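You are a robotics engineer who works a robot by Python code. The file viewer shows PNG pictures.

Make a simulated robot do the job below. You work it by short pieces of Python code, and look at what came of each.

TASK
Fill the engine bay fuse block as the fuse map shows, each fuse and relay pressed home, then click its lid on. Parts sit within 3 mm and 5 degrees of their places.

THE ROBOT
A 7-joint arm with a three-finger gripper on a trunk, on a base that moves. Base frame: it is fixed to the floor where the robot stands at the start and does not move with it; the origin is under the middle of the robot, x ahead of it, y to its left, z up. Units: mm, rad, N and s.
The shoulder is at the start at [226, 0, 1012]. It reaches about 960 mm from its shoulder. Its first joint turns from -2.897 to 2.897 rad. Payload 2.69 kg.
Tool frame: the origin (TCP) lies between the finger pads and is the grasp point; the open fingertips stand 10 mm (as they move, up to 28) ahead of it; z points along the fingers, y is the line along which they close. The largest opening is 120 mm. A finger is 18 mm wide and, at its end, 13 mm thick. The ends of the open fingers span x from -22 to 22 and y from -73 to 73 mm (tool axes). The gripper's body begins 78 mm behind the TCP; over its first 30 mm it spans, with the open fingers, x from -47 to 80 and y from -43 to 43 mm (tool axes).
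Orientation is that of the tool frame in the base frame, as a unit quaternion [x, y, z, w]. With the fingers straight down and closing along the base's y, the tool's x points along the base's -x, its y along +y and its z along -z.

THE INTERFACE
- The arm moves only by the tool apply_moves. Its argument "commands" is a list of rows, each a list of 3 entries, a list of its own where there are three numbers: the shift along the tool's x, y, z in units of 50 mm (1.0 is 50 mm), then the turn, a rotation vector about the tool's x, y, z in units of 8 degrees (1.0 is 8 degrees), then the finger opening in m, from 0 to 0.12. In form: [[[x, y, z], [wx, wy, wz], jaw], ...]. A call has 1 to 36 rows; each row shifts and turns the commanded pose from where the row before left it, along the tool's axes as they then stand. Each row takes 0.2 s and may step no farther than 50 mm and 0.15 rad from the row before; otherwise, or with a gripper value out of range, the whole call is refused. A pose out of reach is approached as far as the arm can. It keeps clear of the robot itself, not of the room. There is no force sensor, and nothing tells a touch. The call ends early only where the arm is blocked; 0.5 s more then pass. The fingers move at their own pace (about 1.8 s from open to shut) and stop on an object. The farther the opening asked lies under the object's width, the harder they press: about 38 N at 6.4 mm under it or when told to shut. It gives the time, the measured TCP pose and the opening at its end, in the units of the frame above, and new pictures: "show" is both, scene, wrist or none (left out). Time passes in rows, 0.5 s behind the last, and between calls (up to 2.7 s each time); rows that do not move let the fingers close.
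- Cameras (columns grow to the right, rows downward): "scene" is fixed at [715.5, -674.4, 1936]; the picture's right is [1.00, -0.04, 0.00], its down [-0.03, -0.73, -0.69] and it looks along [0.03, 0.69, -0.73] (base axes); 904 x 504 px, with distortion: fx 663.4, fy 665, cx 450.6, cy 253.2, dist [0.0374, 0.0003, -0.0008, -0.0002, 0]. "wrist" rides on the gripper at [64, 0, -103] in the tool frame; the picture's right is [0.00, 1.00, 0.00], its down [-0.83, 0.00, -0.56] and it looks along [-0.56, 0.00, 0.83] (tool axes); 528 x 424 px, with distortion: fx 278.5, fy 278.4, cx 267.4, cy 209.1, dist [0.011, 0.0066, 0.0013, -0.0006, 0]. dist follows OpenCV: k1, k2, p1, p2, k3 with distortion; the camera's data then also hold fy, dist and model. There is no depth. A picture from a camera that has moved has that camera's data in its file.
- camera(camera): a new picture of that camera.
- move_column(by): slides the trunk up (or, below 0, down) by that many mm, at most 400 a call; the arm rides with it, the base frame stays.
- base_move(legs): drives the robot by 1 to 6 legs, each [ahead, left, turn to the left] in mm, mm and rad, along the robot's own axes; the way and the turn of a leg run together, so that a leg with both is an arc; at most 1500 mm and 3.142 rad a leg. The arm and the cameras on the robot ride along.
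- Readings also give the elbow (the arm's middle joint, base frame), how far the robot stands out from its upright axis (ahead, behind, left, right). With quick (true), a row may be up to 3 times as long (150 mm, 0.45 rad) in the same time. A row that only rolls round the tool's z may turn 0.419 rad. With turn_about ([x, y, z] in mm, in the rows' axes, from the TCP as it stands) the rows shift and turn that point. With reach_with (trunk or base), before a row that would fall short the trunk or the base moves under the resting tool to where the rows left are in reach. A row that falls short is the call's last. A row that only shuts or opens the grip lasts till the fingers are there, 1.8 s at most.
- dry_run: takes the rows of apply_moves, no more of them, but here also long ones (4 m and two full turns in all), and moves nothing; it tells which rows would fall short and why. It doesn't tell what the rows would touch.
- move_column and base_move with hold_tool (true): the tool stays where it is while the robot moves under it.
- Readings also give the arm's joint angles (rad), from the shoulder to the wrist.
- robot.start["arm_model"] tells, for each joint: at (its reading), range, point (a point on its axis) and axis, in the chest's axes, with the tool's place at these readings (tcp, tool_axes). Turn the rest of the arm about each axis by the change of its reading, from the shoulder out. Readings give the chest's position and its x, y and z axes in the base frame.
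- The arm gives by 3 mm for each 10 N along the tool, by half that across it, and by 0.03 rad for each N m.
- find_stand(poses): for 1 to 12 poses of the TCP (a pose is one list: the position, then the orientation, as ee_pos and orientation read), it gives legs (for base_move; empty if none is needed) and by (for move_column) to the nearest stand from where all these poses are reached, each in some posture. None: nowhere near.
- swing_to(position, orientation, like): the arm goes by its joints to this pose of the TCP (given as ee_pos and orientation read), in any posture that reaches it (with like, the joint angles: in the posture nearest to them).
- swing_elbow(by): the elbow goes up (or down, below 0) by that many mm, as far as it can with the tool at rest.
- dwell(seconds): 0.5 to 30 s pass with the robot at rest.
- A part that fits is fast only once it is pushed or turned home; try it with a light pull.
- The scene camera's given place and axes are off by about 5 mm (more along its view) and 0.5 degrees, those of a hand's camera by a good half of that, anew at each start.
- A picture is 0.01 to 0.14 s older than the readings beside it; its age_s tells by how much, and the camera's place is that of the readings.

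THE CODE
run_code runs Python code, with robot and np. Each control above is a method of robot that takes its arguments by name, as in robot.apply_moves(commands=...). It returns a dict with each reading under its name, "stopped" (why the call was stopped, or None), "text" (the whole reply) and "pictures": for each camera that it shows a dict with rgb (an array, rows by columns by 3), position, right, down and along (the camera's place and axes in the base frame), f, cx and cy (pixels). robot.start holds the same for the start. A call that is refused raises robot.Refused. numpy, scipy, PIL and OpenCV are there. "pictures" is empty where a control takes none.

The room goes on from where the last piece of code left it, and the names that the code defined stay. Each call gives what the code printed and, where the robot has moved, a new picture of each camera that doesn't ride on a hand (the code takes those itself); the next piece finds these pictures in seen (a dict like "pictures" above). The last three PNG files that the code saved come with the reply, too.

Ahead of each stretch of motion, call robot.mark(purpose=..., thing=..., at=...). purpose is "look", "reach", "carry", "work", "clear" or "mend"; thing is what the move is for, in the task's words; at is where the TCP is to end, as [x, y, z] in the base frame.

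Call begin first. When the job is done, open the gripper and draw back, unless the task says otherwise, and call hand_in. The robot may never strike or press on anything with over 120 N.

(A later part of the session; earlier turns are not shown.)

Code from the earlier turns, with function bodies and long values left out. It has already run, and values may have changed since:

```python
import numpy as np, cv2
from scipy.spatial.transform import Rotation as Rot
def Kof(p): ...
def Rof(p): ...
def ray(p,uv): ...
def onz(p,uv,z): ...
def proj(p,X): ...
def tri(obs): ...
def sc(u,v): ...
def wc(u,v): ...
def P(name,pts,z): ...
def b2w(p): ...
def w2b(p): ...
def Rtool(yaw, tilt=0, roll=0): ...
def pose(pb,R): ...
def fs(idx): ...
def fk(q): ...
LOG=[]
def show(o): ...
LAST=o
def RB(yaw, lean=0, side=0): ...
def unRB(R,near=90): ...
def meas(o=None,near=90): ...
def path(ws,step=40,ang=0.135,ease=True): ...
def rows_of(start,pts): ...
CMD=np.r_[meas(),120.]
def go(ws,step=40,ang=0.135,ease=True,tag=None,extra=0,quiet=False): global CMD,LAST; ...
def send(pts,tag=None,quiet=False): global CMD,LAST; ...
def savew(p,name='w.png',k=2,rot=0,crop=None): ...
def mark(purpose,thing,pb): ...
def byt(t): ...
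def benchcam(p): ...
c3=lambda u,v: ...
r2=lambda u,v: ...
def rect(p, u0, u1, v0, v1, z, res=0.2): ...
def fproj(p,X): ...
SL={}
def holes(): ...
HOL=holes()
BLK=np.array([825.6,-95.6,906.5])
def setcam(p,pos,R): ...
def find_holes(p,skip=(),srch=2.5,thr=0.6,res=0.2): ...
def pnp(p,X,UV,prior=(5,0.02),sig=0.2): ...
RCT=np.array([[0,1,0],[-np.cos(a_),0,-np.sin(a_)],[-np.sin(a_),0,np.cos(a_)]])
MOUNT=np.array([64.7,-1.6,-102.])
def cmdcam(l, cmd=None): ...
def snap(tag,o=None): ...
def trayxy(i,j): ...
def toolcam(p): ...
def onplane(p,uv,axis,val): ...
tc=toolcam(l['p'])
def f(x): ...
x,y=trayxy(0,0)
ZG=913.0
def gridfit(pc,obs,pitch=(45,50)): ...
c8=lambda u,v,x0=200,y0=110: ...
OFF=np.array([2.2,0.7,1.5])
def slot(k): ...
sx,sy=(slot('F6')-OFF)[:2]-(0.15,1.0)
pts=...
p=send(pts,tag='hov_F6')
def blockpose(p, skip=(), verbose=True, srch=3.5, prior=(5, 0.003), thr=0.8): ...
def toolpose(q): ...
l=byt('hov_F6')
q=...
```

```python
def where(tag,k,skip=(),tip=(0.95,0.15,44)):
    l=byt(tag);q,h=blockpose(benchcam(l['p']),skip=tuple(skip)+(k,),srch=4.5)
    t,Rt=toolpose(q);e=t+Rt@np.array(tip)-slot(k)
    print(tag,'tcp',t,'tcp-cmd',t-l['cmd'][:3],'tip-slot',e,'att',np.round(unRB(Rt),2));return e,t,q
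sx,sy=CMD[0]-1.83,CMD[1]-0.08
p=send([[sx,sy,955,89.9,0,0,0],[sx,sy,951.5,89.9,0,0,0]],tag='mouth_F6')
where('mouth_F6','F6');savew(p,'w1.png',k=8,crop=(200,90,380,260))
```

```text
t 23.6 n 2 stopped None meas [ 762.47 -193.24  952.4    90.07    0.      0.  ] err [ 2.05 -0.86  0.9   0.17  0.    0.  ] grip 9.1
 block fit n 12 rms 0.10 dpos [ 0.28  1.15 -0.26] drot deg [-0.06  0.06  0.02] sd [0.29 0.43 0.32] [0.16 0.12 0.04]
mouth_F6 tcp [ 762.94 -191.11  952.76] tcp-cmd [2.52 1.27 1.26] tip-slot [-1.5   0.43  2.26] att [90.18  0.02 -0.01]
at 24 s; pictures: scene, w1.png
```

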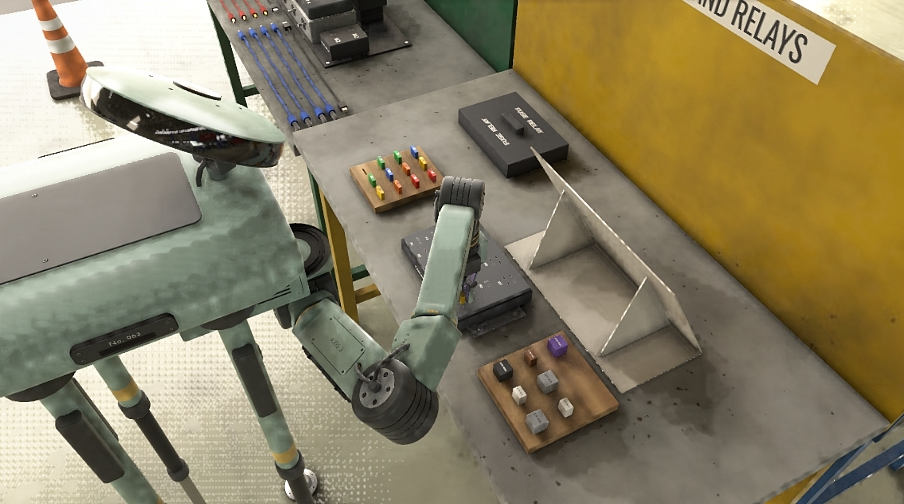

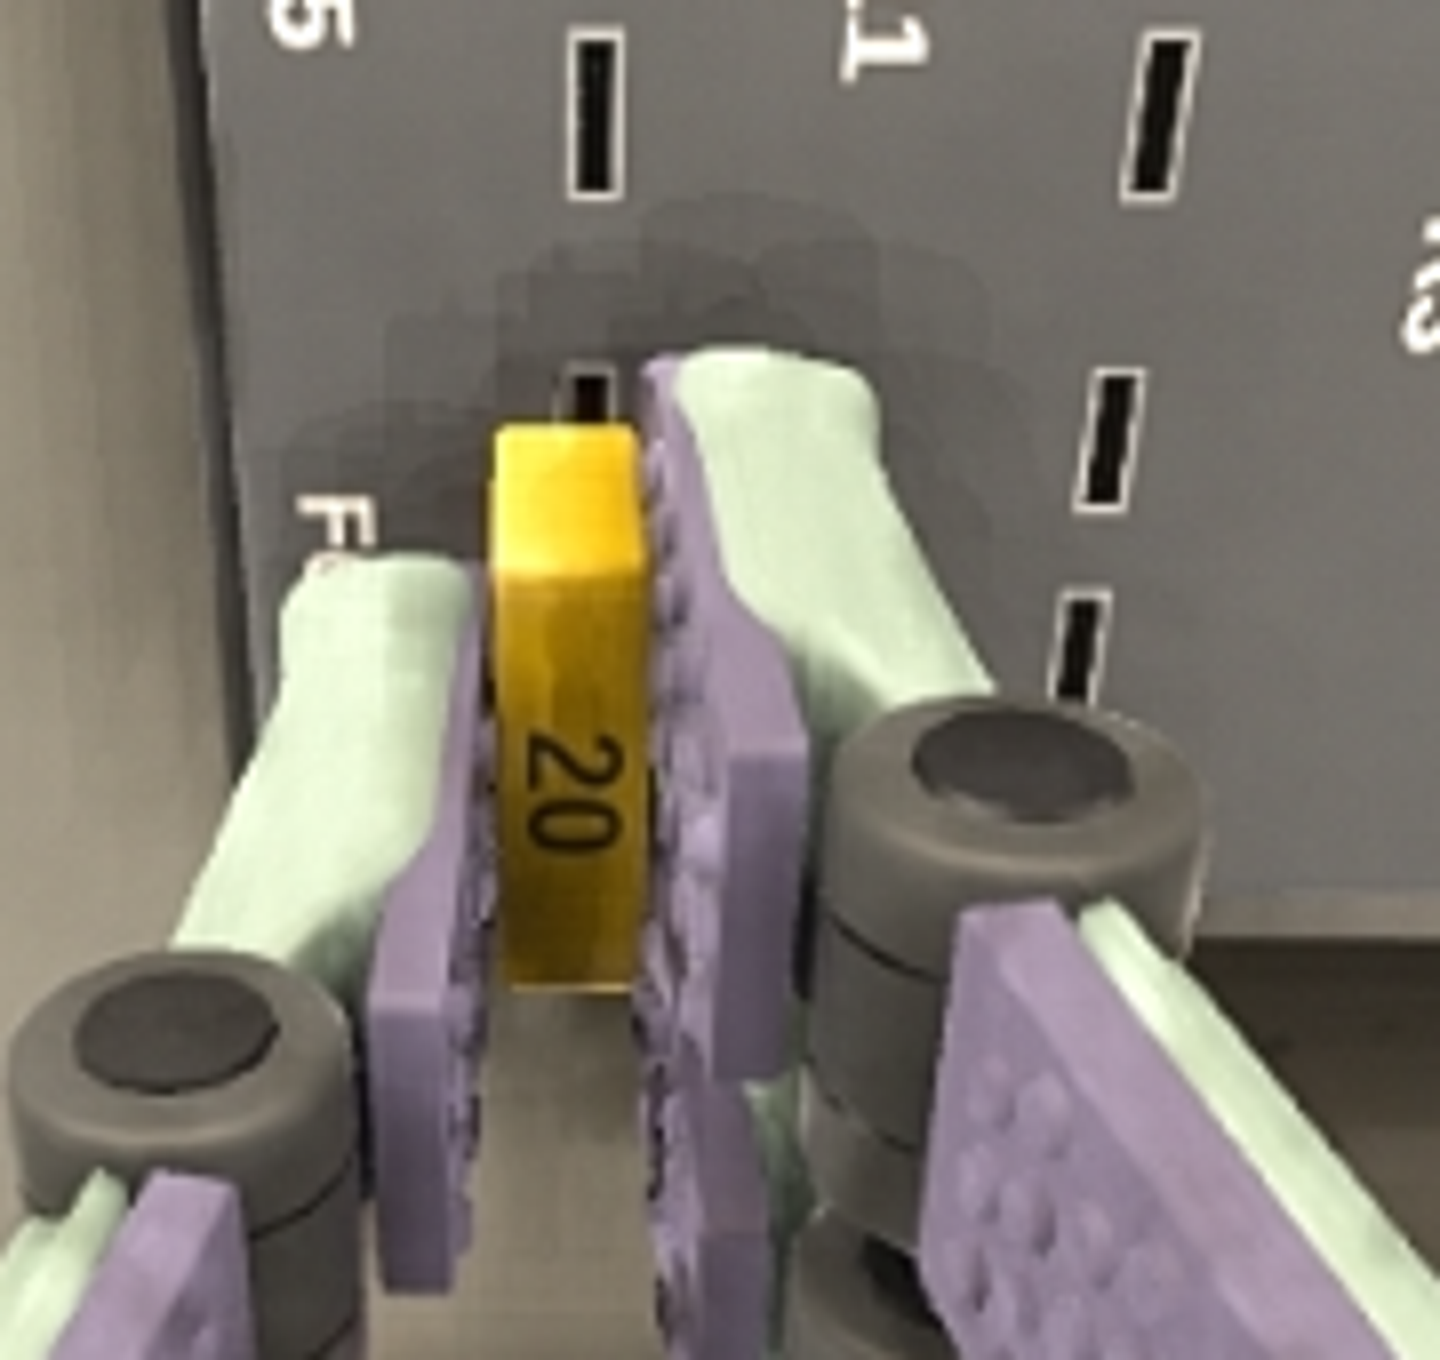

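```python
for i in range(2):
    p=snap('mouth2');where('mouth2','F6');print(p['age_s'],w2b(p['position']))
print(w2b(byt('mouth_F6')['p']['position']),byt('mouth_F6')['p']['age_s'])
print(robot.camera(camera='wrist')['text'])
for l in LOG[3:]:
    t,R,_=fk(np.array(l['q']));print(l['tag'],l['q'],t, t-(l['cmd'][:3]-np.array([379.3,-110,1011])) if 'cmd' in l else '')
```

```text
block fit n 12 rms 0.10 dpos [ 0.28  1.15 -0.26] drot deg [-0.06  0.06  0.02] sd [0.29 0.43 0.32] [0.16 0.12 0.04]
mouth2 tcp [ 762.94 -191.11  952.76] tcp-cmd [2.52 1.27 1.26] tip-slot [-1.5   0.43  2.26] att [90.18  0.02 -0.01]
0.07 [ 760.91 -127.74 1055.  ]
 block fit n 12 rms 0.10 dpos [ 0.28  1.15 -0.25] drot deg [-0.06  0.06  0.02] sd [0.29 0.43 0.32] [0.16 0.12 0.04]
mouth2 tcp [ 762.94 -191.11  952.76] tcp-cmd [2.52 1.27 1.26] tip-slot [-1.5   0.43  2.26] att [90.18  0.02 -0.01]
0.07 [ 760.91 -127.74 1055.  ]
[ 760.91 -127.74 1055.  ] 0.07
taken
block1 [0.915, 2.005, -1.103, 2.007, -0.974, 1.765, -0.311] [456.29  88.83  19.51] [ 0.59 -1.17  0.51]
tray1 [-0.019, 1.984, -1.396, 1.506, -1.164, 1.759, 0.031] [449.04 392.48  -4.9 ] [ 3.34 -2.52  1.1 ]
hov_f1 [-0.033, 1.941, -1.44, 1.749, -1.187, 1.627, 0.248] [377.79 401.92 -67.58] [ 2.2  -1.62 -0.58]
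grip_f1 [-0.024, 1.904, -1.484, 1.787, -1.229, 1.581, 0.26] [379.67 399.86 -99.37] [ 3.27 -3.04 -1.37]
hov_F6 [1.543, 1.834, -1.073, 2.33, -1.035, 1.723, -0.672] [385.24 -84.91 -51.7 ] [ 2.29 -2.61 -1.7 ]
mouth_F6 [1.55, 1.824, -1.087, 2.351, -1.049, 1.712, -0.665] [382.38 -84.63 -60.1 ] [ 1.26 -2.25 -0.6 ]
mouth2 [1.55, 1.824, -1.087, 2.351, -1.049, 1.712, -0.665] [382.38 -84.63 -60.1 ] [ 1.26 -2.25 -0.6 ]
mouth2 [1.55, 1.824, -1.087, 2.351, -1.049, 1.712, -0.665] [382.38 -84.63 -60.1 ] [ 1.26 -2.25 -0.6 ]
at 24 s; pictures: none, as the robot has not moved
```

```python
CH=np.array([379.3,-110,1011.])
def fkpos(o=None):
    o=o or LAST
    return fk(np.array(o['joint angles']))[0]+CH
mark('work','yellow 20 A fuse',(CMD[0]+1.4,CMD[1],938))
sx,sy=CMD[0]+1.4,CMD[1]-0.4
p=send([[sx,sy,951,89.9,0,0,0],[sx,sy,948,89.9,0,0,0],[sx,sy,944,89.9,0,0,0]],tag='in_F6')
where('in_F6','F6');print(fkpos()-CMD[:3],LAST['joint angles']);savew(p,'w1.png',k=8,crop=(200,90,380,260))
```

```text
t 24.6 n 3 stopped None meas [ 763.5  -193.39  944.6    90.07    0.45    0.15] err [ 1.68 -0.61  0.6   0.17  0.45  0.15] grip 9.1
 block fit n 11 rms 0.08 dpos [-0.73  0.95 -0.72] drot deg [-0.03  0.1  -0.05] sd [0.3  0.4  0.32] [0.16 0.13 0.04]
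in_F6 tcp [ 764.58 -191.5   946.41] tcp-cmd [2.76 1.28 2.41] tip-slot [ 0.46  0.04 -4.09] att [90.1   0.43 -0.02]
[ 0.99 -2.3   0.21] [1.55, 1.815, -1.103, 2.36, -1.068, 1.703, -0.663]
at 25 s; pictures: scene, w1.png
```

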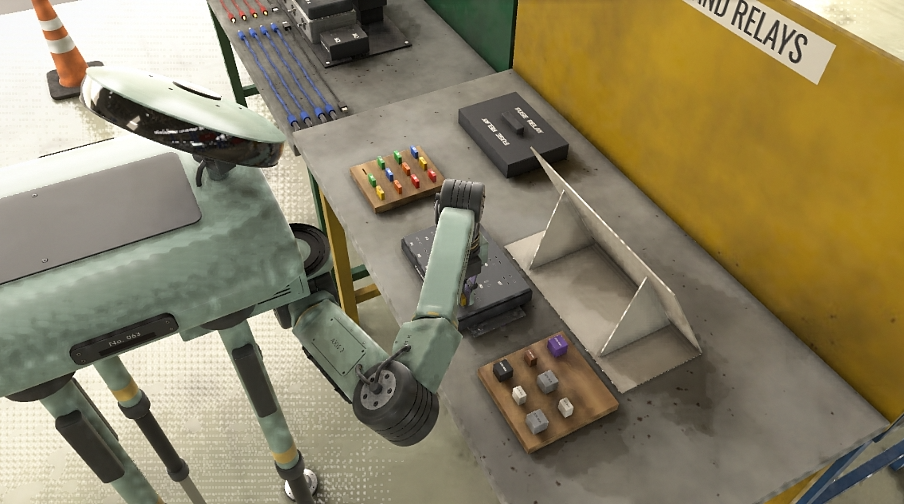

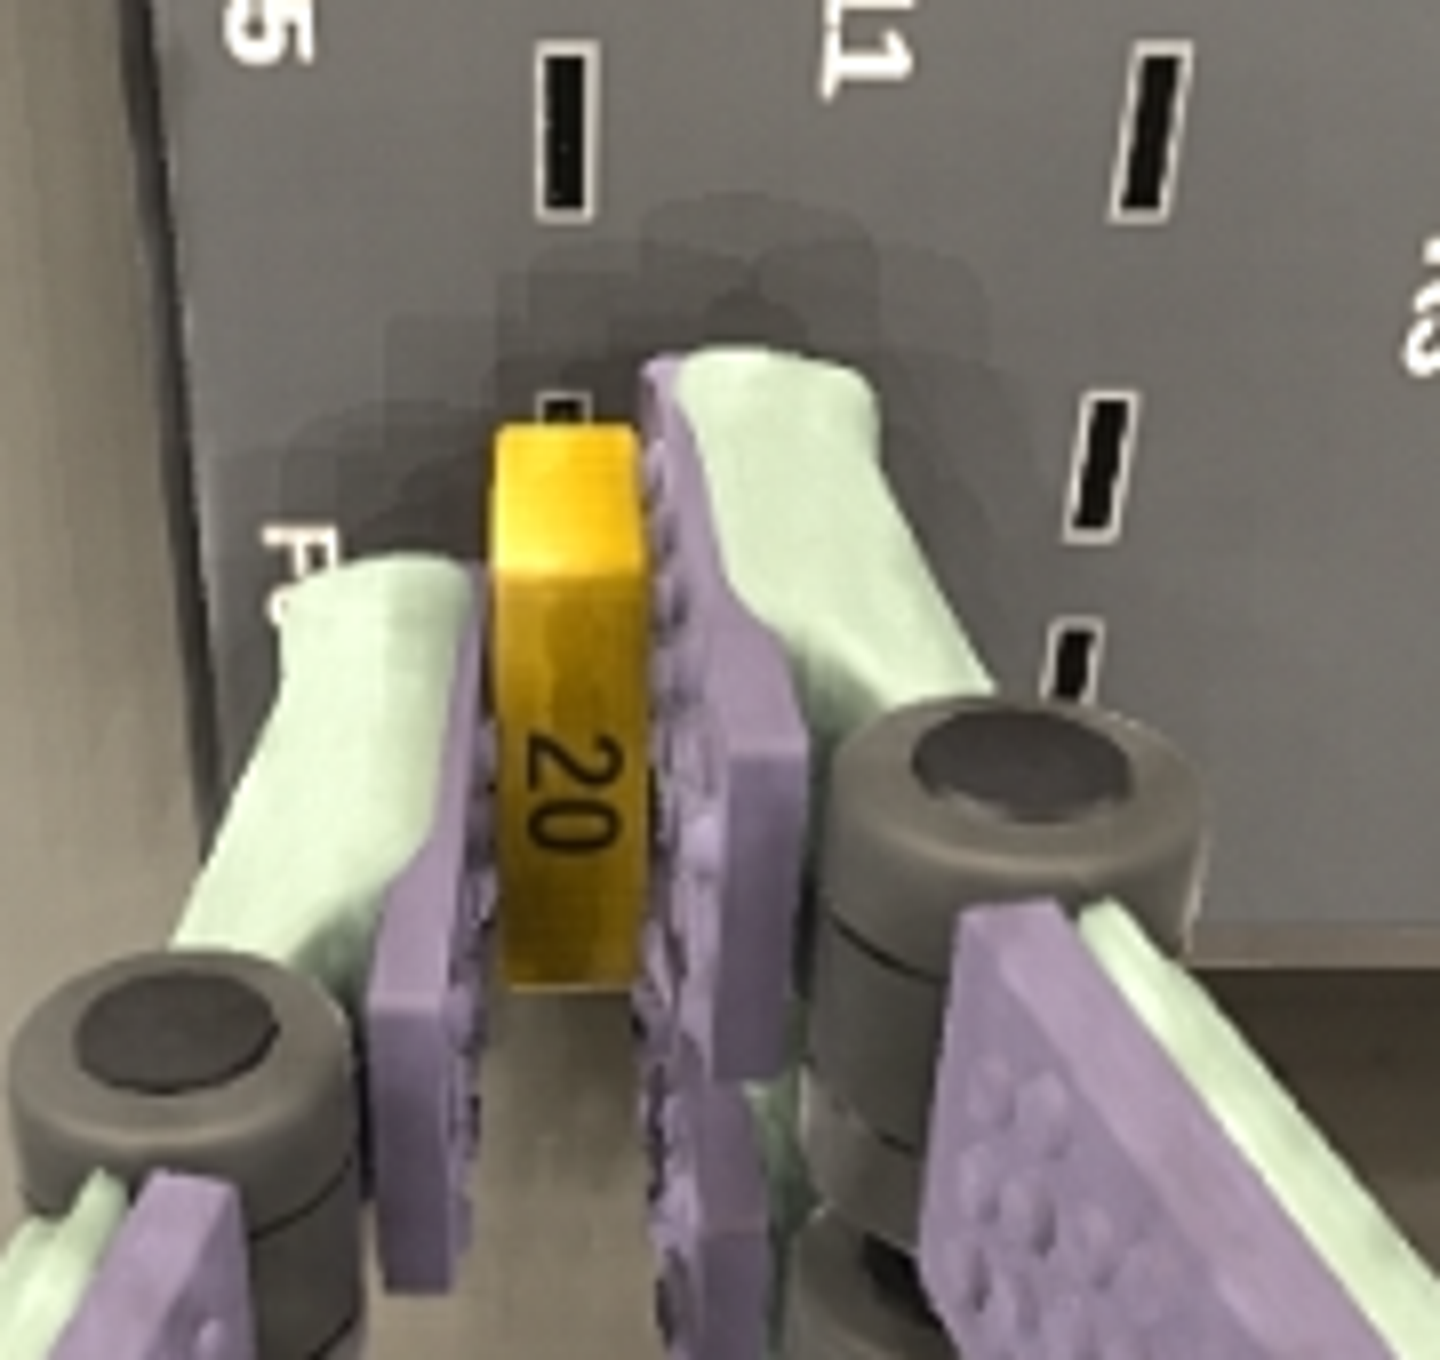

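```python
p=send([[sx,sy,939,89.9,0,0,0],[sx,sy,934,89.9,0,0,0],[sx,sy,930,89.9,0,0,0]],tag='press_F6')
where('press_F6','F6');print(fkpos()-CMD[:3],LAST['joint angles']);savew(p,'w1.png',k=8,crop=(200,90,380,260))
```

```text
t 25.4 n 3 stopped None meas [ 762.47 -193.02  937.2    90.07    0.48    0.31] err [ 0.65 -0.24  7.2   0.17  0.48  0.31] grip 9.1
 block fit n 10 rms 0.07 dpos [-0.22  1.39  0.57] drot deg [0.  0.1 0.1] sd [0.27 0.37 0.29] [0.16 0.12 0.04]
press_F6 tcp [ 764.57 -191.61  938.2 ] tcp-cmd [2.75 1.17 8.2 ] tip-slot [  0.47   0.14 -12.3 ] att [90.14  0.45  0.26]
[ 1.91 -2.89  5.73] [1.552, 1.803, -1.124, 2.37, -1.089, 1.691, -0.663]
at 25 s; pictures: scene, w1.png
```

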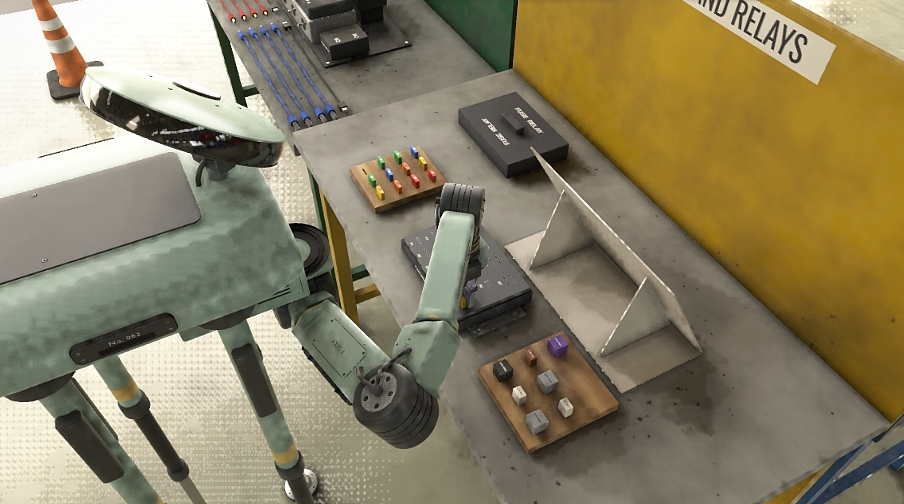

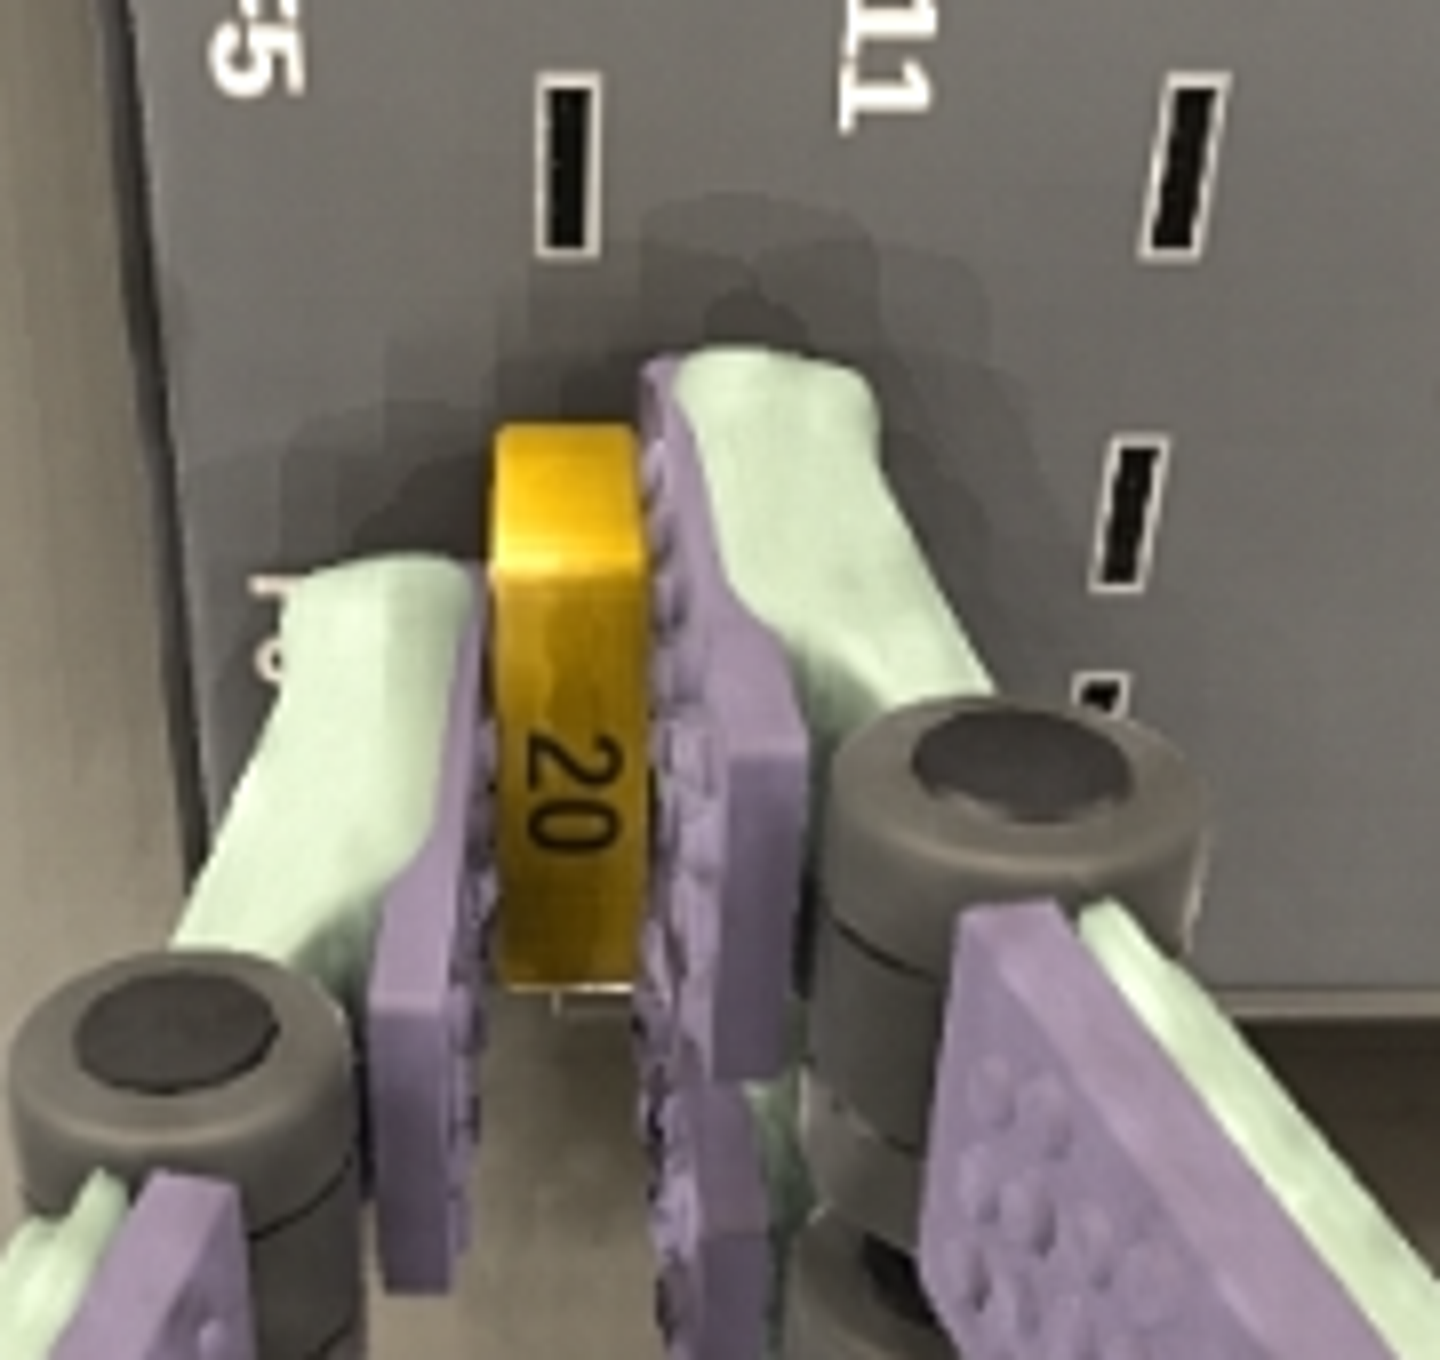

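```python
p=send([[sx,sy,937,89.9,0,0,0],[sx,sy,941,89.9,0,0,0]],tag='pull_F6')
where('pull_F6','F6');print(fkpos()-CMD[:3],LAST['joint angles']);savew(p,'w1.png',k=8,crop=(200,90,380,260))
```

```text
t 26.0 n 2 stopped None meas [ 762.51 -192.93  937.3    90.      0.25    0.03] err [ 0.69 -0.15 -3.7   0.1   0.25  0.03] grip 9.1
 block fit n 10 rms 0.07 dpos [ 0.95  0.75 -0.26] drot deg [0.01 0.03 0.06] sd [0.25 0.37 0.28] [0.16 0.11 0.04]
pull_F6 tcp [ 764.64 -191.4   938.44] tcp-cmd [ 2.82  1.38 -2.56] tip-slot [  0.39   0.09 -12.06] att [90.12  0.27 -0.08]
[ 1.05 -2.38 -3.45] [1.55, 1.808, -1.119, 2.37, -1.084, 1.695, -0.66]
at 26 s; pictures: scene, w1.png
```

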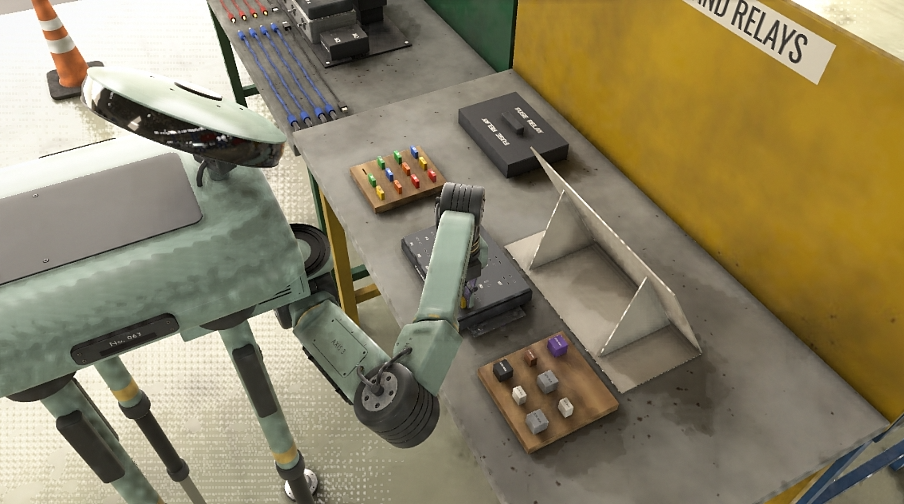

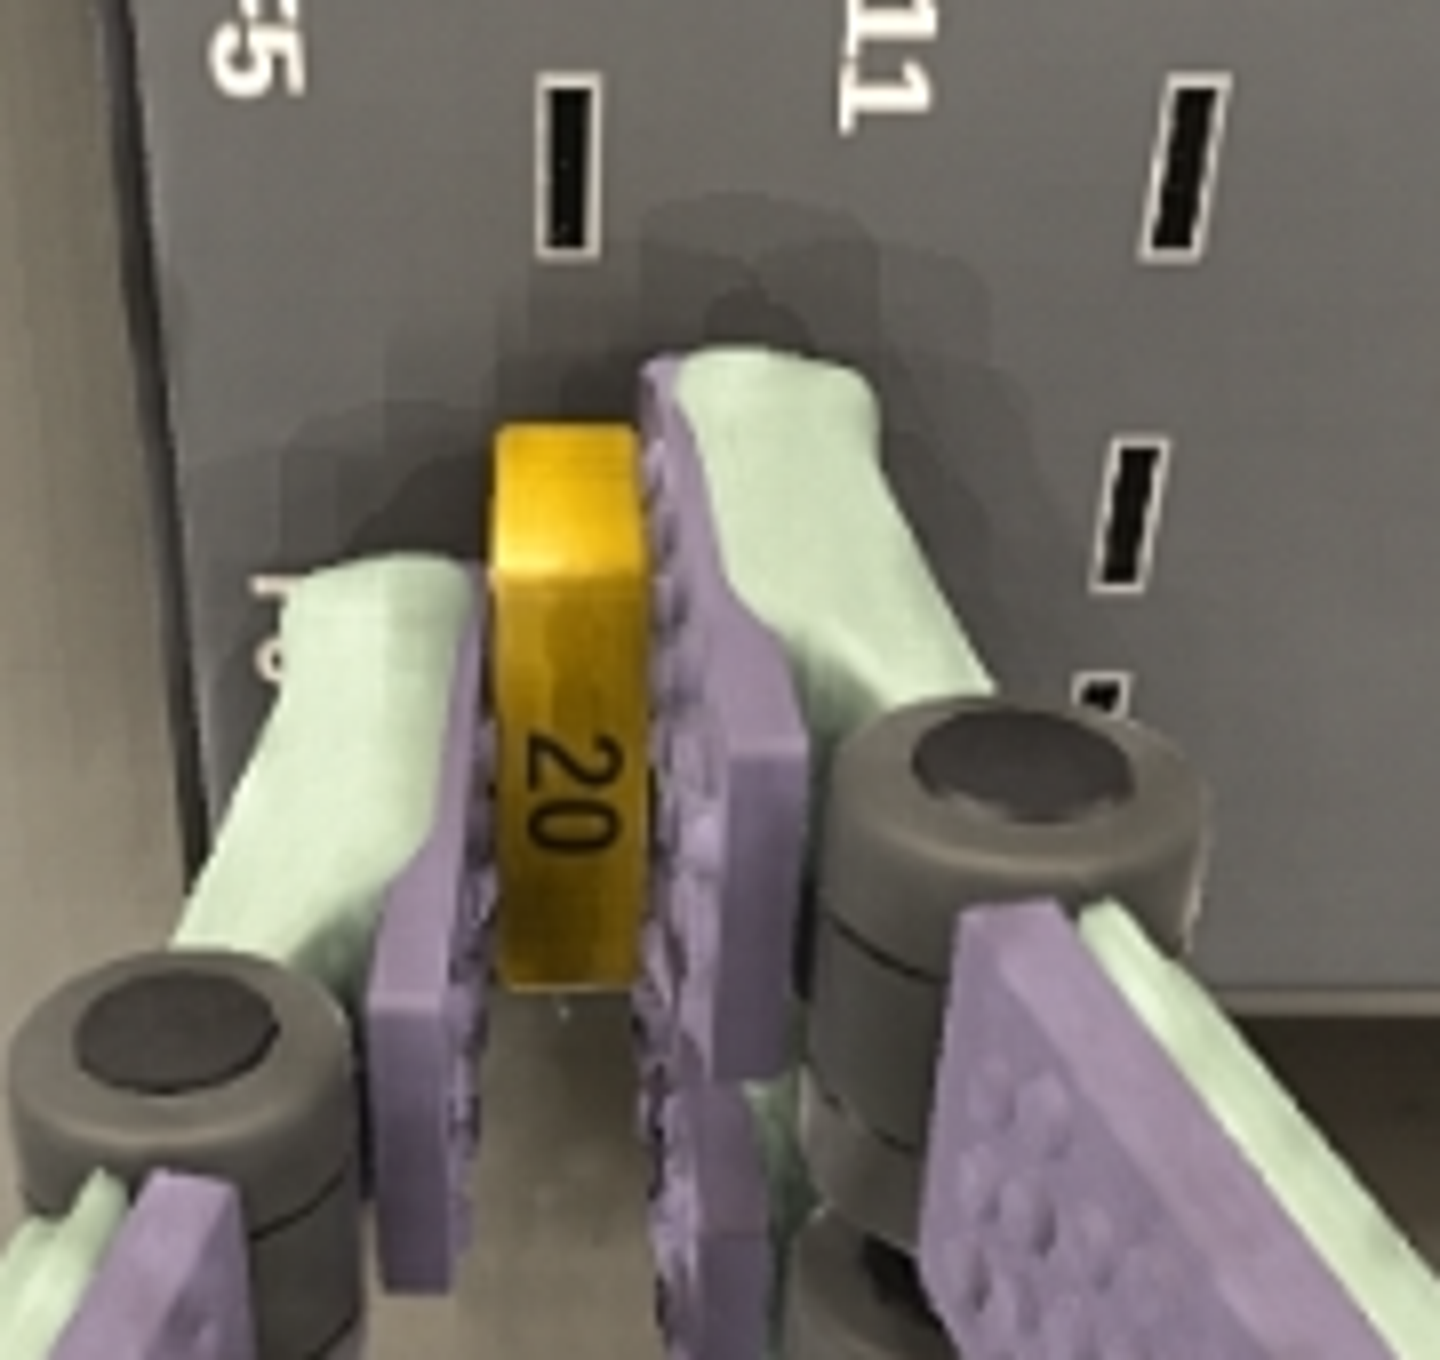

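```python
TFK=np.array([825.64,241.1,901.3])
TCMD=np.array([822.8,243.6]);YAW=89.9
DONE=['F6']
def P7(x,y,z,g,yaw=None): return [x,y,z,YAW if yaw is None else yaw,0,0,g]
def release(thing,g,zup,tag):
    x,y,z=CMD[:3];yw=CMD[3]
    mark('clear',thing,(x,y,zup))
    pts=[P7(x,y,z,g,yw),P7(x,y,z+0.35*(zup-z),g,yw),P7(x,y,zup,g,yw)]
    return send(pts,tag=tag,quiet=True)
def fetch_fuse(ij,thing,tag):
    global HELD
    x,y=TCMD+(45*(ij[0]-1.5),50*(1-ij[1]))
    mark('reach',thing,(x,y,ZG))
    x0,y0,z0=CMD[:3]
    a=path([CMD,P7(x0+(x-x0)*0.1,y0+45,z0+4,24),P7(x-(x-x0)*0.06,y-45,958,24),P7(x,y-4,943,24),P7(x,y,930,24)],step=44,ease=False)
    pts=np.r_[a,[P7(x,y,918,24),P7(x,y,ZG,24),P7(x,y,ZG,0)]]
    p=send(pts,tag=tag,quiet=True)
    f=fkpos();T=TFK+(45*(ij[0]-1.5),50*(1-ij[1]),0)
    HELD=dict(zt=f[2]-T[2]-0.1,x=T[1]-f[1]-0.3)
    print('gripped',LAST['grip_width'],LAST['stopped'],'fk-cmd',f-CMD[:3],'fuse-hand',T-f,HELD)
    return p
p=release('yellow 20 A fuse',24,966,'rel_F6');where('rel_F6','F6');savew(p,'w1.png',k=6,crop=(170,60,410,260))
p=fetch_fuse((1,0),'green 30 A fuse','grip_F12');savew(p,'w2.png',k=6,crop=(170,60,410,260))
```

```text
block fit n 14 rms 0.11 dpos [ 0.39  1.95 -0.01] drot deg [-0.05  0.3  -0.01] sd [0.42 0.41 0.33] [0.14 0.15 0.04]
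rel_F6 tcp [ 763.97 -190.22  968.52] tcp-cmd [2.15 2.56 2.52] tip-slot [-0.48  1.23 18.02] att [90.12  0.   -0.12]
gripped 9.3 None fk-cmd [ 3.24 -2.24 -1.89] fuse-hand [-0.4  -0.26 -9.81] {'zt': np.float64(9.710224383189734), 'x': np.float64(-0.560359202332495)}
at 32 s; pictures: scene, w1.png, w2.png
```

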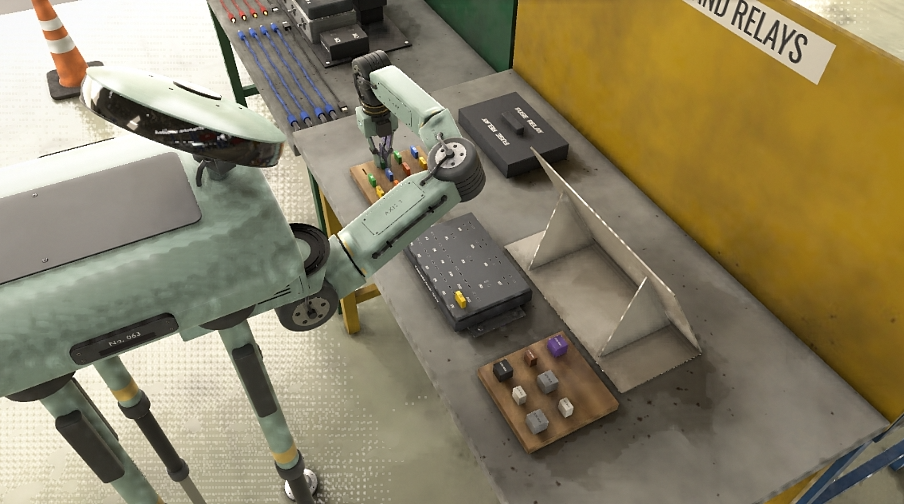

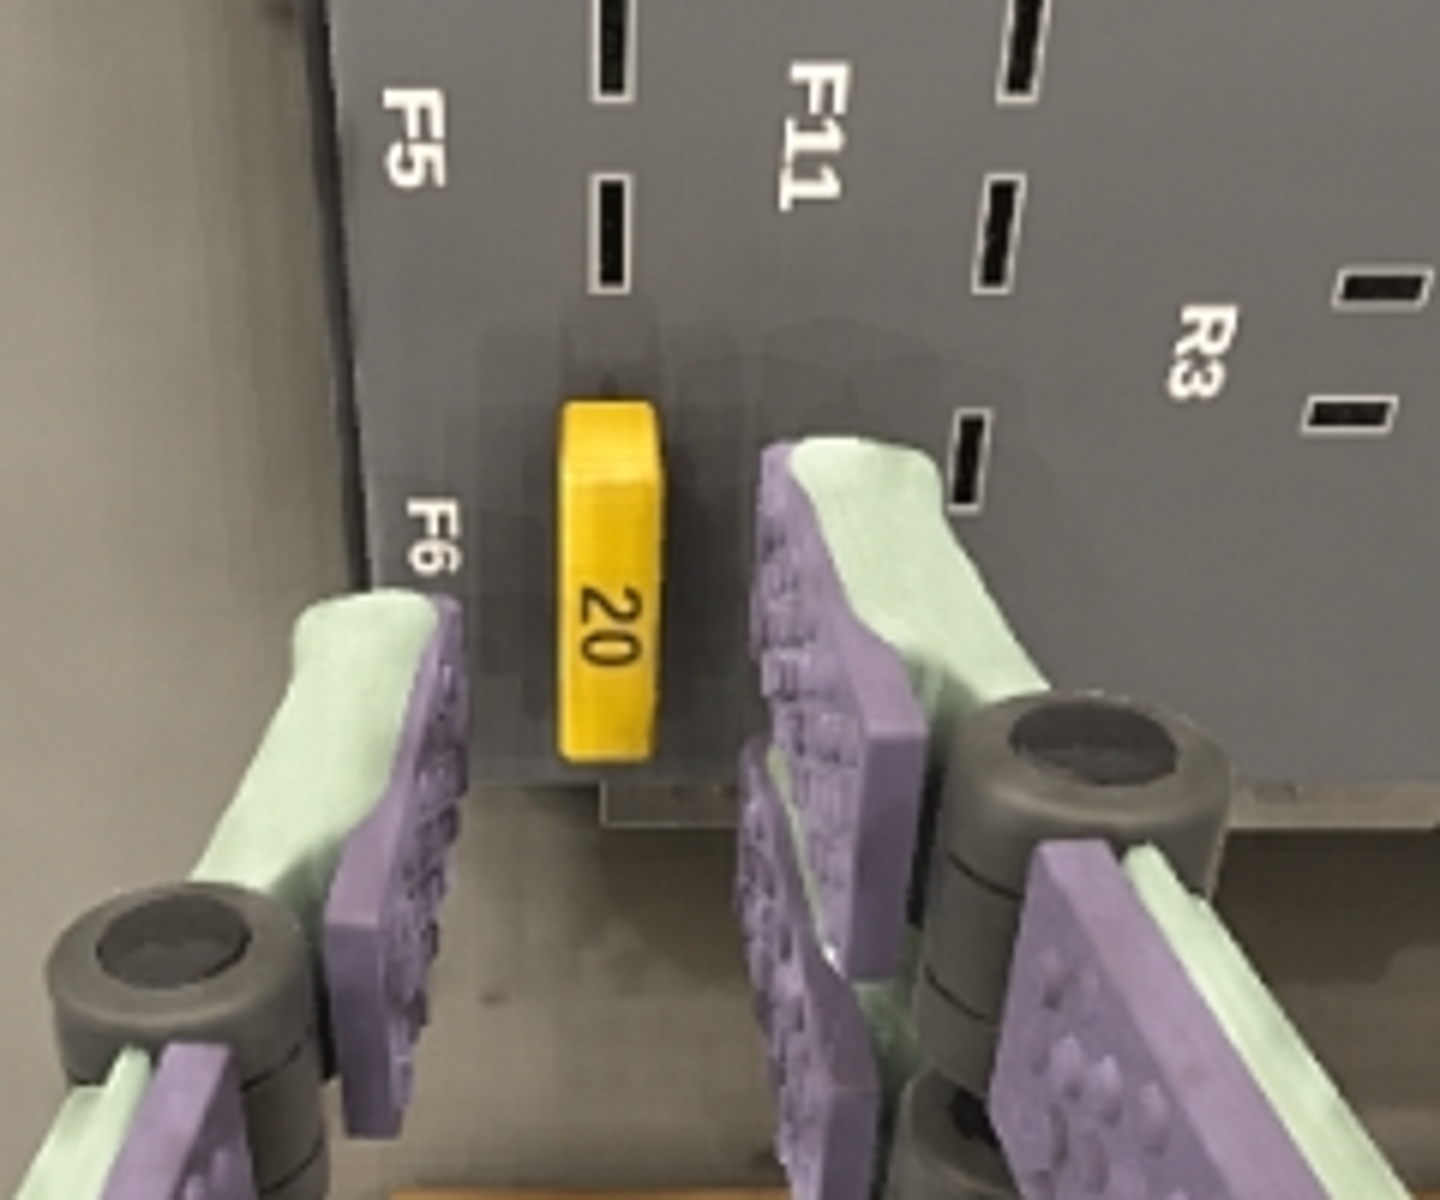

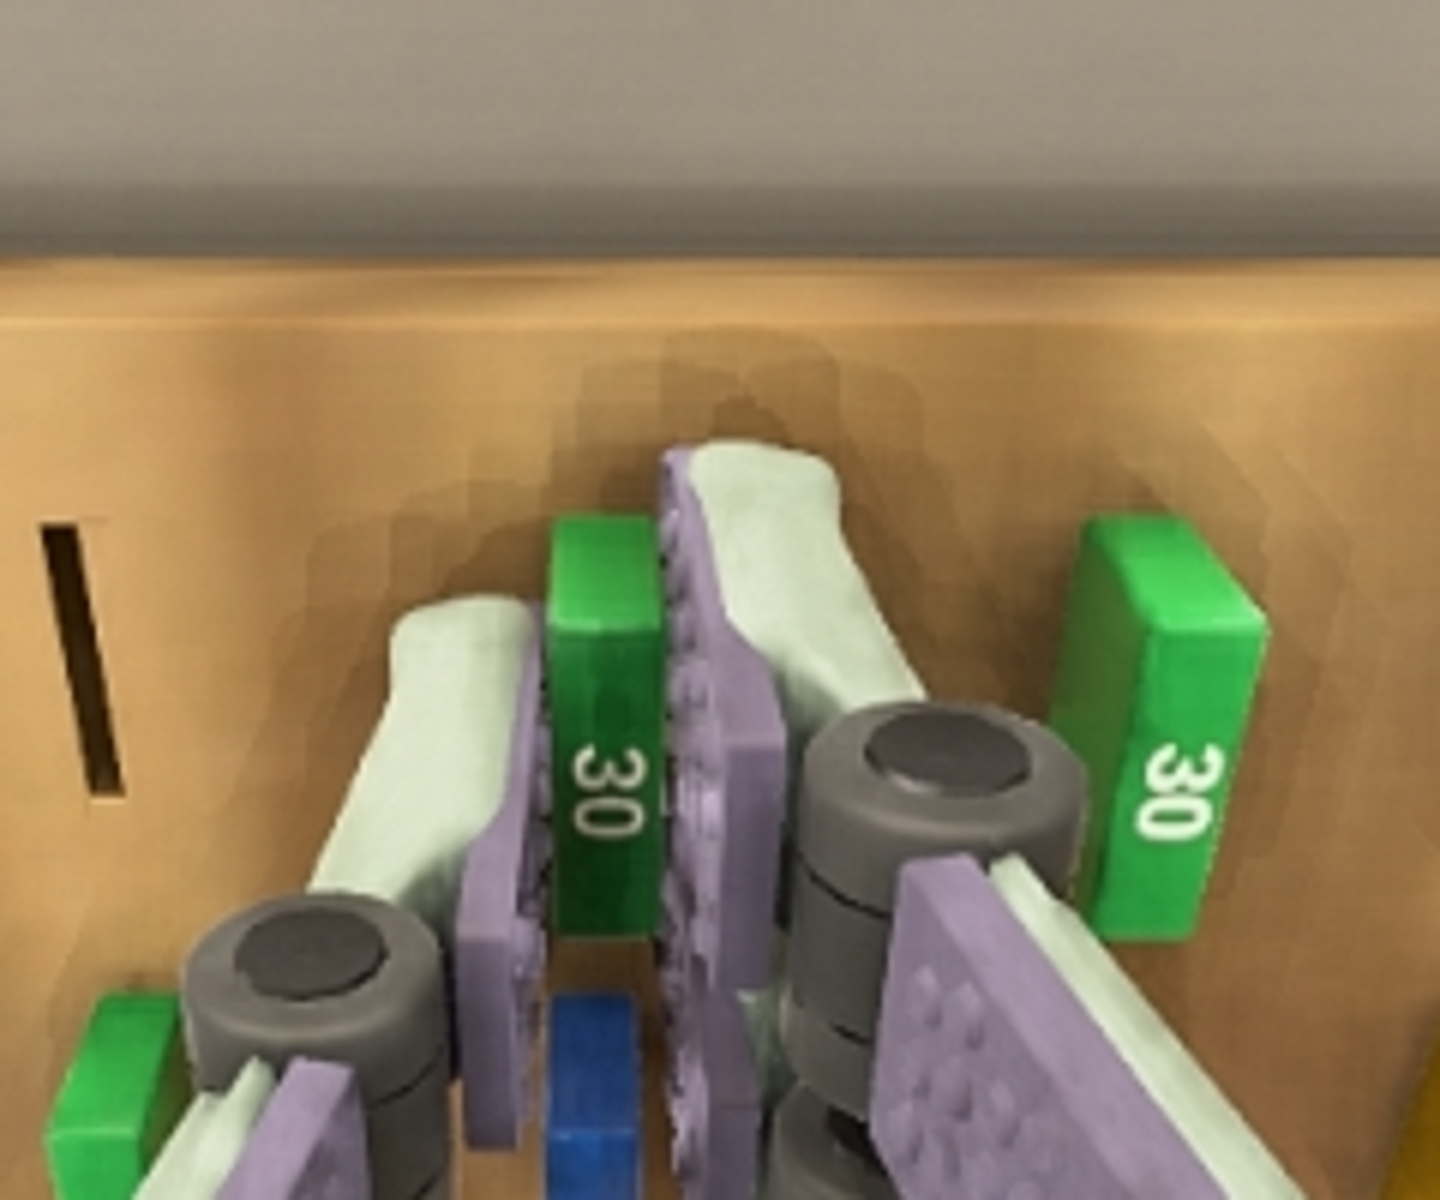

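```python
c6=lambda u,v,x0=170,y0=60:(x0+(u+.5)/6-.5,y0+(v+.5)/6-.5)
e,t,q=where('rel_F6','F6')
print('near bottom on block',onz(q,[c6(610,402)],906.5)-slot('F6'))
print('top edges at z',[(z,(onz(q,[c6(612,478),c6(606,761),c6(611,627)],906.5+z)-slot('F6'))[:,:2].ravel()) for z in(20,21.6,23)])
def edge_row(rgb,col,r0,r1,sign):
    im=rgb[r0:r1,col-2:col+3].astype(float).mean(1)
    chroma=(im.max(1)-im.min(1))
    d=np.diff(chroma)*sign;i=d.argmax();lo,hi=max(i-1,0),min(i+2,len(d));w=np.clip(d[lo:hi],0,None)
    return r0+(w*(np.arange(lo,hi)+.5)).sum()/w.sum()
def held_x(p,zt):
    r1=edge_row(p['rgb'],270,132,156,1);r2=edge_row(p['rgb'],270,204,224,-1)
    a=onz(tc,[(270.4,r1)],zt+21.8)[0,0];b=onz(tc,[(270.4,r2)],zt)[0,0]
    return a,b,r1,r2
print(held_x(byt('hov_F6')['p'],10.2),held_x(byt('pull_F6')['p'],10.2))
OFFV=np.array([2.6,1.27,1.3])
def carry_fuse(k,thing):
    x,y,z=CMD[:3]
    sx,sy=(slot(k)-OFFV)[:2]-(-0.2,HELD['x'])
    zh=906.5+HELD['zt']+21.8+12.5+3.5-OFFV[2]
    mark('carry',thing,(sx,sy,zh))
    a=path([P7(x,y,936,0),P7(x,y-5,956,0),P7(x+(sx-x)*0.08,y-50,975,0),P7(sx-(sx-x)*0.06,sy+40,980,0),P7(sx,sy+2,972,0),P7(sx,sy,964,0)],step=44,ease=False)
    pts=np.r_[[P7(x,y,921,0),P7(x,y,936,0)],a,[P7(sx,sy,zh+3.5,0),P7(sx,sy,zh,0)]]
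    p=send(pts,tag='hov_'+k,quiet=True)
    a,b,r1,r2=held_x(p,HELD['zt']);print('held edges',np.round([a,b,r1,r2],2),'x by picture %.2f'%((a+b)/2-XB),'by joints %.2f'%HELD['x'],'grip',LAST['grip_width'],LAST['stopped'])
    HELD['x']=(a+b)/2-XB
    e,t,q=where('hov_'+k,k,skip=DONE,tip=(HELD['x'],-0.2,HELD['zt']+34.3))
    return p,e,t
a,b,_,_=held_x(byt('hov_F6')['p'],10.2);XB=(a+b)/2-0.85;print(XB)
p,e,t=carry_fuse('F12','green 30 A fuse');savew(p,'w1.png',k=6,crop=(170,60,410,260))
```

```text
block fit n 14 rms 0.11 dpos [ 0.39  1.95 -0.01] drot deg [-0.05  0.3  -0.01] sd [0.42 0.41 0.33] [0.14 0.15 0.04]
rel_F6 tcp [ 763.97 -190.22  968.52] tcp-cmd [2.15 2.56 2.52] tip-slot [-0.48  1.23 18.02] att [90.12  0.   -0.12]
near bottom on block [[ 0.03 14.06  0.  ]]
top edges at z [(20, array([ -0.02,  13.54,  -0.32, -15.16,   0.03,  -0.84])), (21.6, array([ -0.05,  14.12,  -0.34, -14.27,   0.  ,  -0.1 ])), (23, array([ -0.07,  14.62,  -0.36, -13.49,  -0.02,   0.54]))]
(np.float64(15.091999759426372), np.float64(-12.893173557873695), np.float64(142.61563731931668), np.float64(213.55263157894737)) (np.float64(15.106429210081195), np.float64(-12.807991017440983), np.float64(142.58776266996293), np.float64(213.40954773869348))
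0.2494131007763386
held edges [ 13.77 -13.26 145.51 214.74] x by picture 0.01 by joints -0.56 grip 9.3 None
 block fit n 14 rms 0.12 dpos [0.53 1.41 0.58] drot deg [-0.18  0.1  -0.01] sd [0.35 0.44 0.17] [0.16 0.12 0.04]
hov_F12 tcp [ 799.   -189.68  955.22] tcp-cmd [0.8  1.63 2.51] tip-slot [-1.8   0.76  4.71] att [90.07  0.   -0.22]
at 35 s; pictures: scene, w1.png
```

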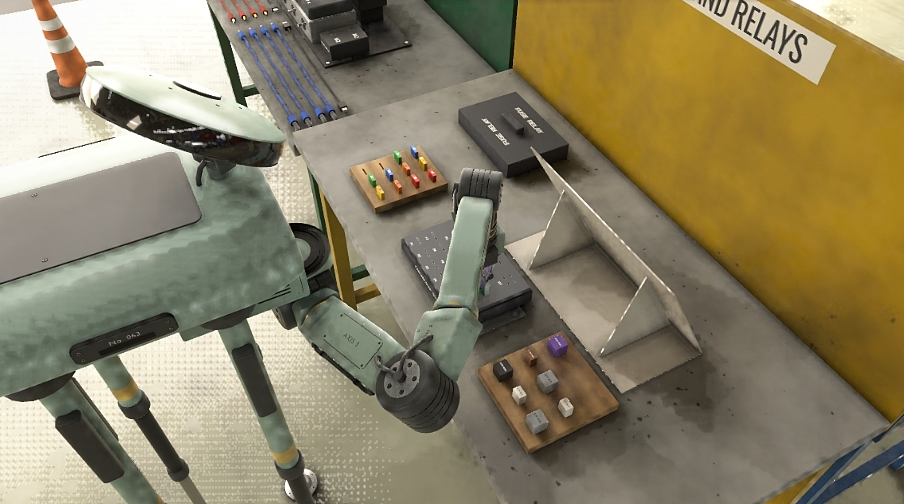

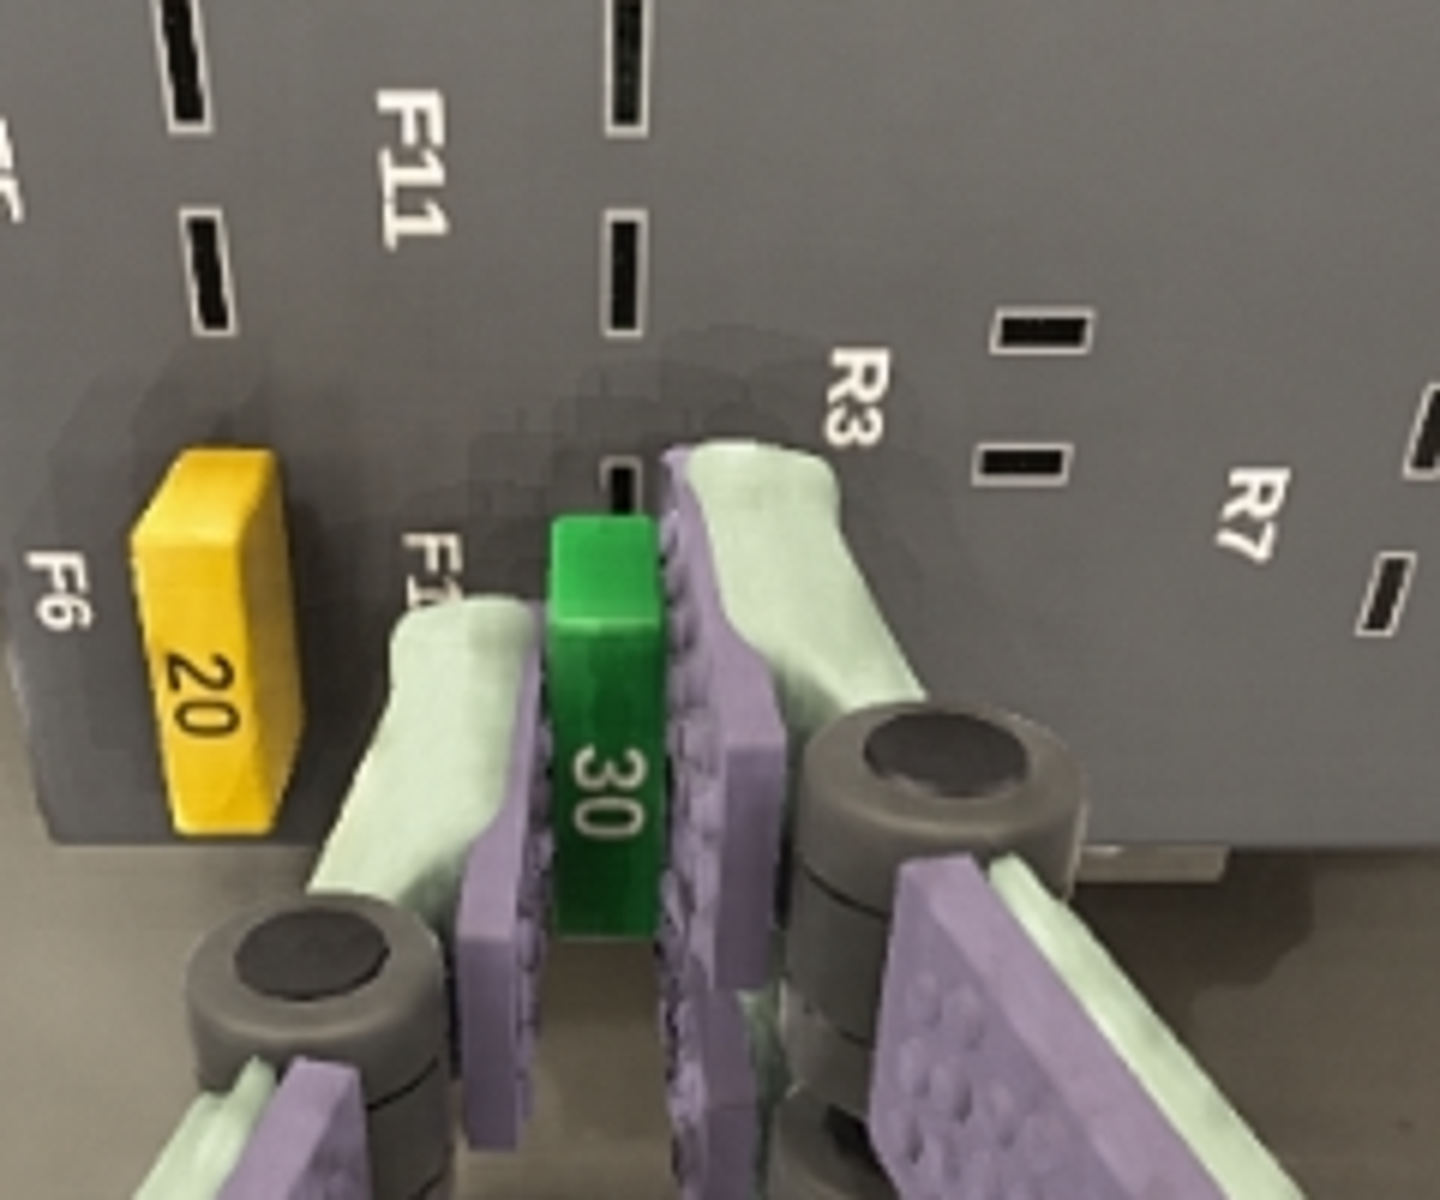

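```python
HELD['x']=-0.5
def tip(): return (HELD['x'],-0.2,HELD['zt']+34.3)
def feed(k,thing,du,dv,depth=6):
    x,y,z=CMD[:3];x+=du;y+=dv
    z1=906.5+tip()[2]-depth-1.6
    mark('work',thing,(x,y,906.5+tip()[2]-12.5))
    p=send([P7(x,y,z-1.5,0),P7(x,y,(z-1.5+z1)/2,0),P7(x,y,z1,0)],tag='in_'+k,quiet=True)
    e,t,q=where('in_'+k,k,skip=DONE,tip=tip());print(LAST['stopped'])
    return p,e,t
p,e,t=feed('F12','green 30 A fuse',1.3,-0.3);savew(p,'w1.png',k=6,crop=(170,60,410,260))
```

```text
block fit n 13 rms 0.22 dpos [1.45 2.43 0.7 ] drot deg [-0.09  0.12  0.1 ] sd [0.34 0.35 0.17] [0.14 0.13 0.04]
in_F12 tcp [ 800.92 -190.08  946.13] tcp-cmd [1.42 1.53 3.22] tip-slot [-0.08 -0.14 -4.38] att [90.11 -0.26 -0.21]
None
at 36 s; pictures: scene, w1.png
```

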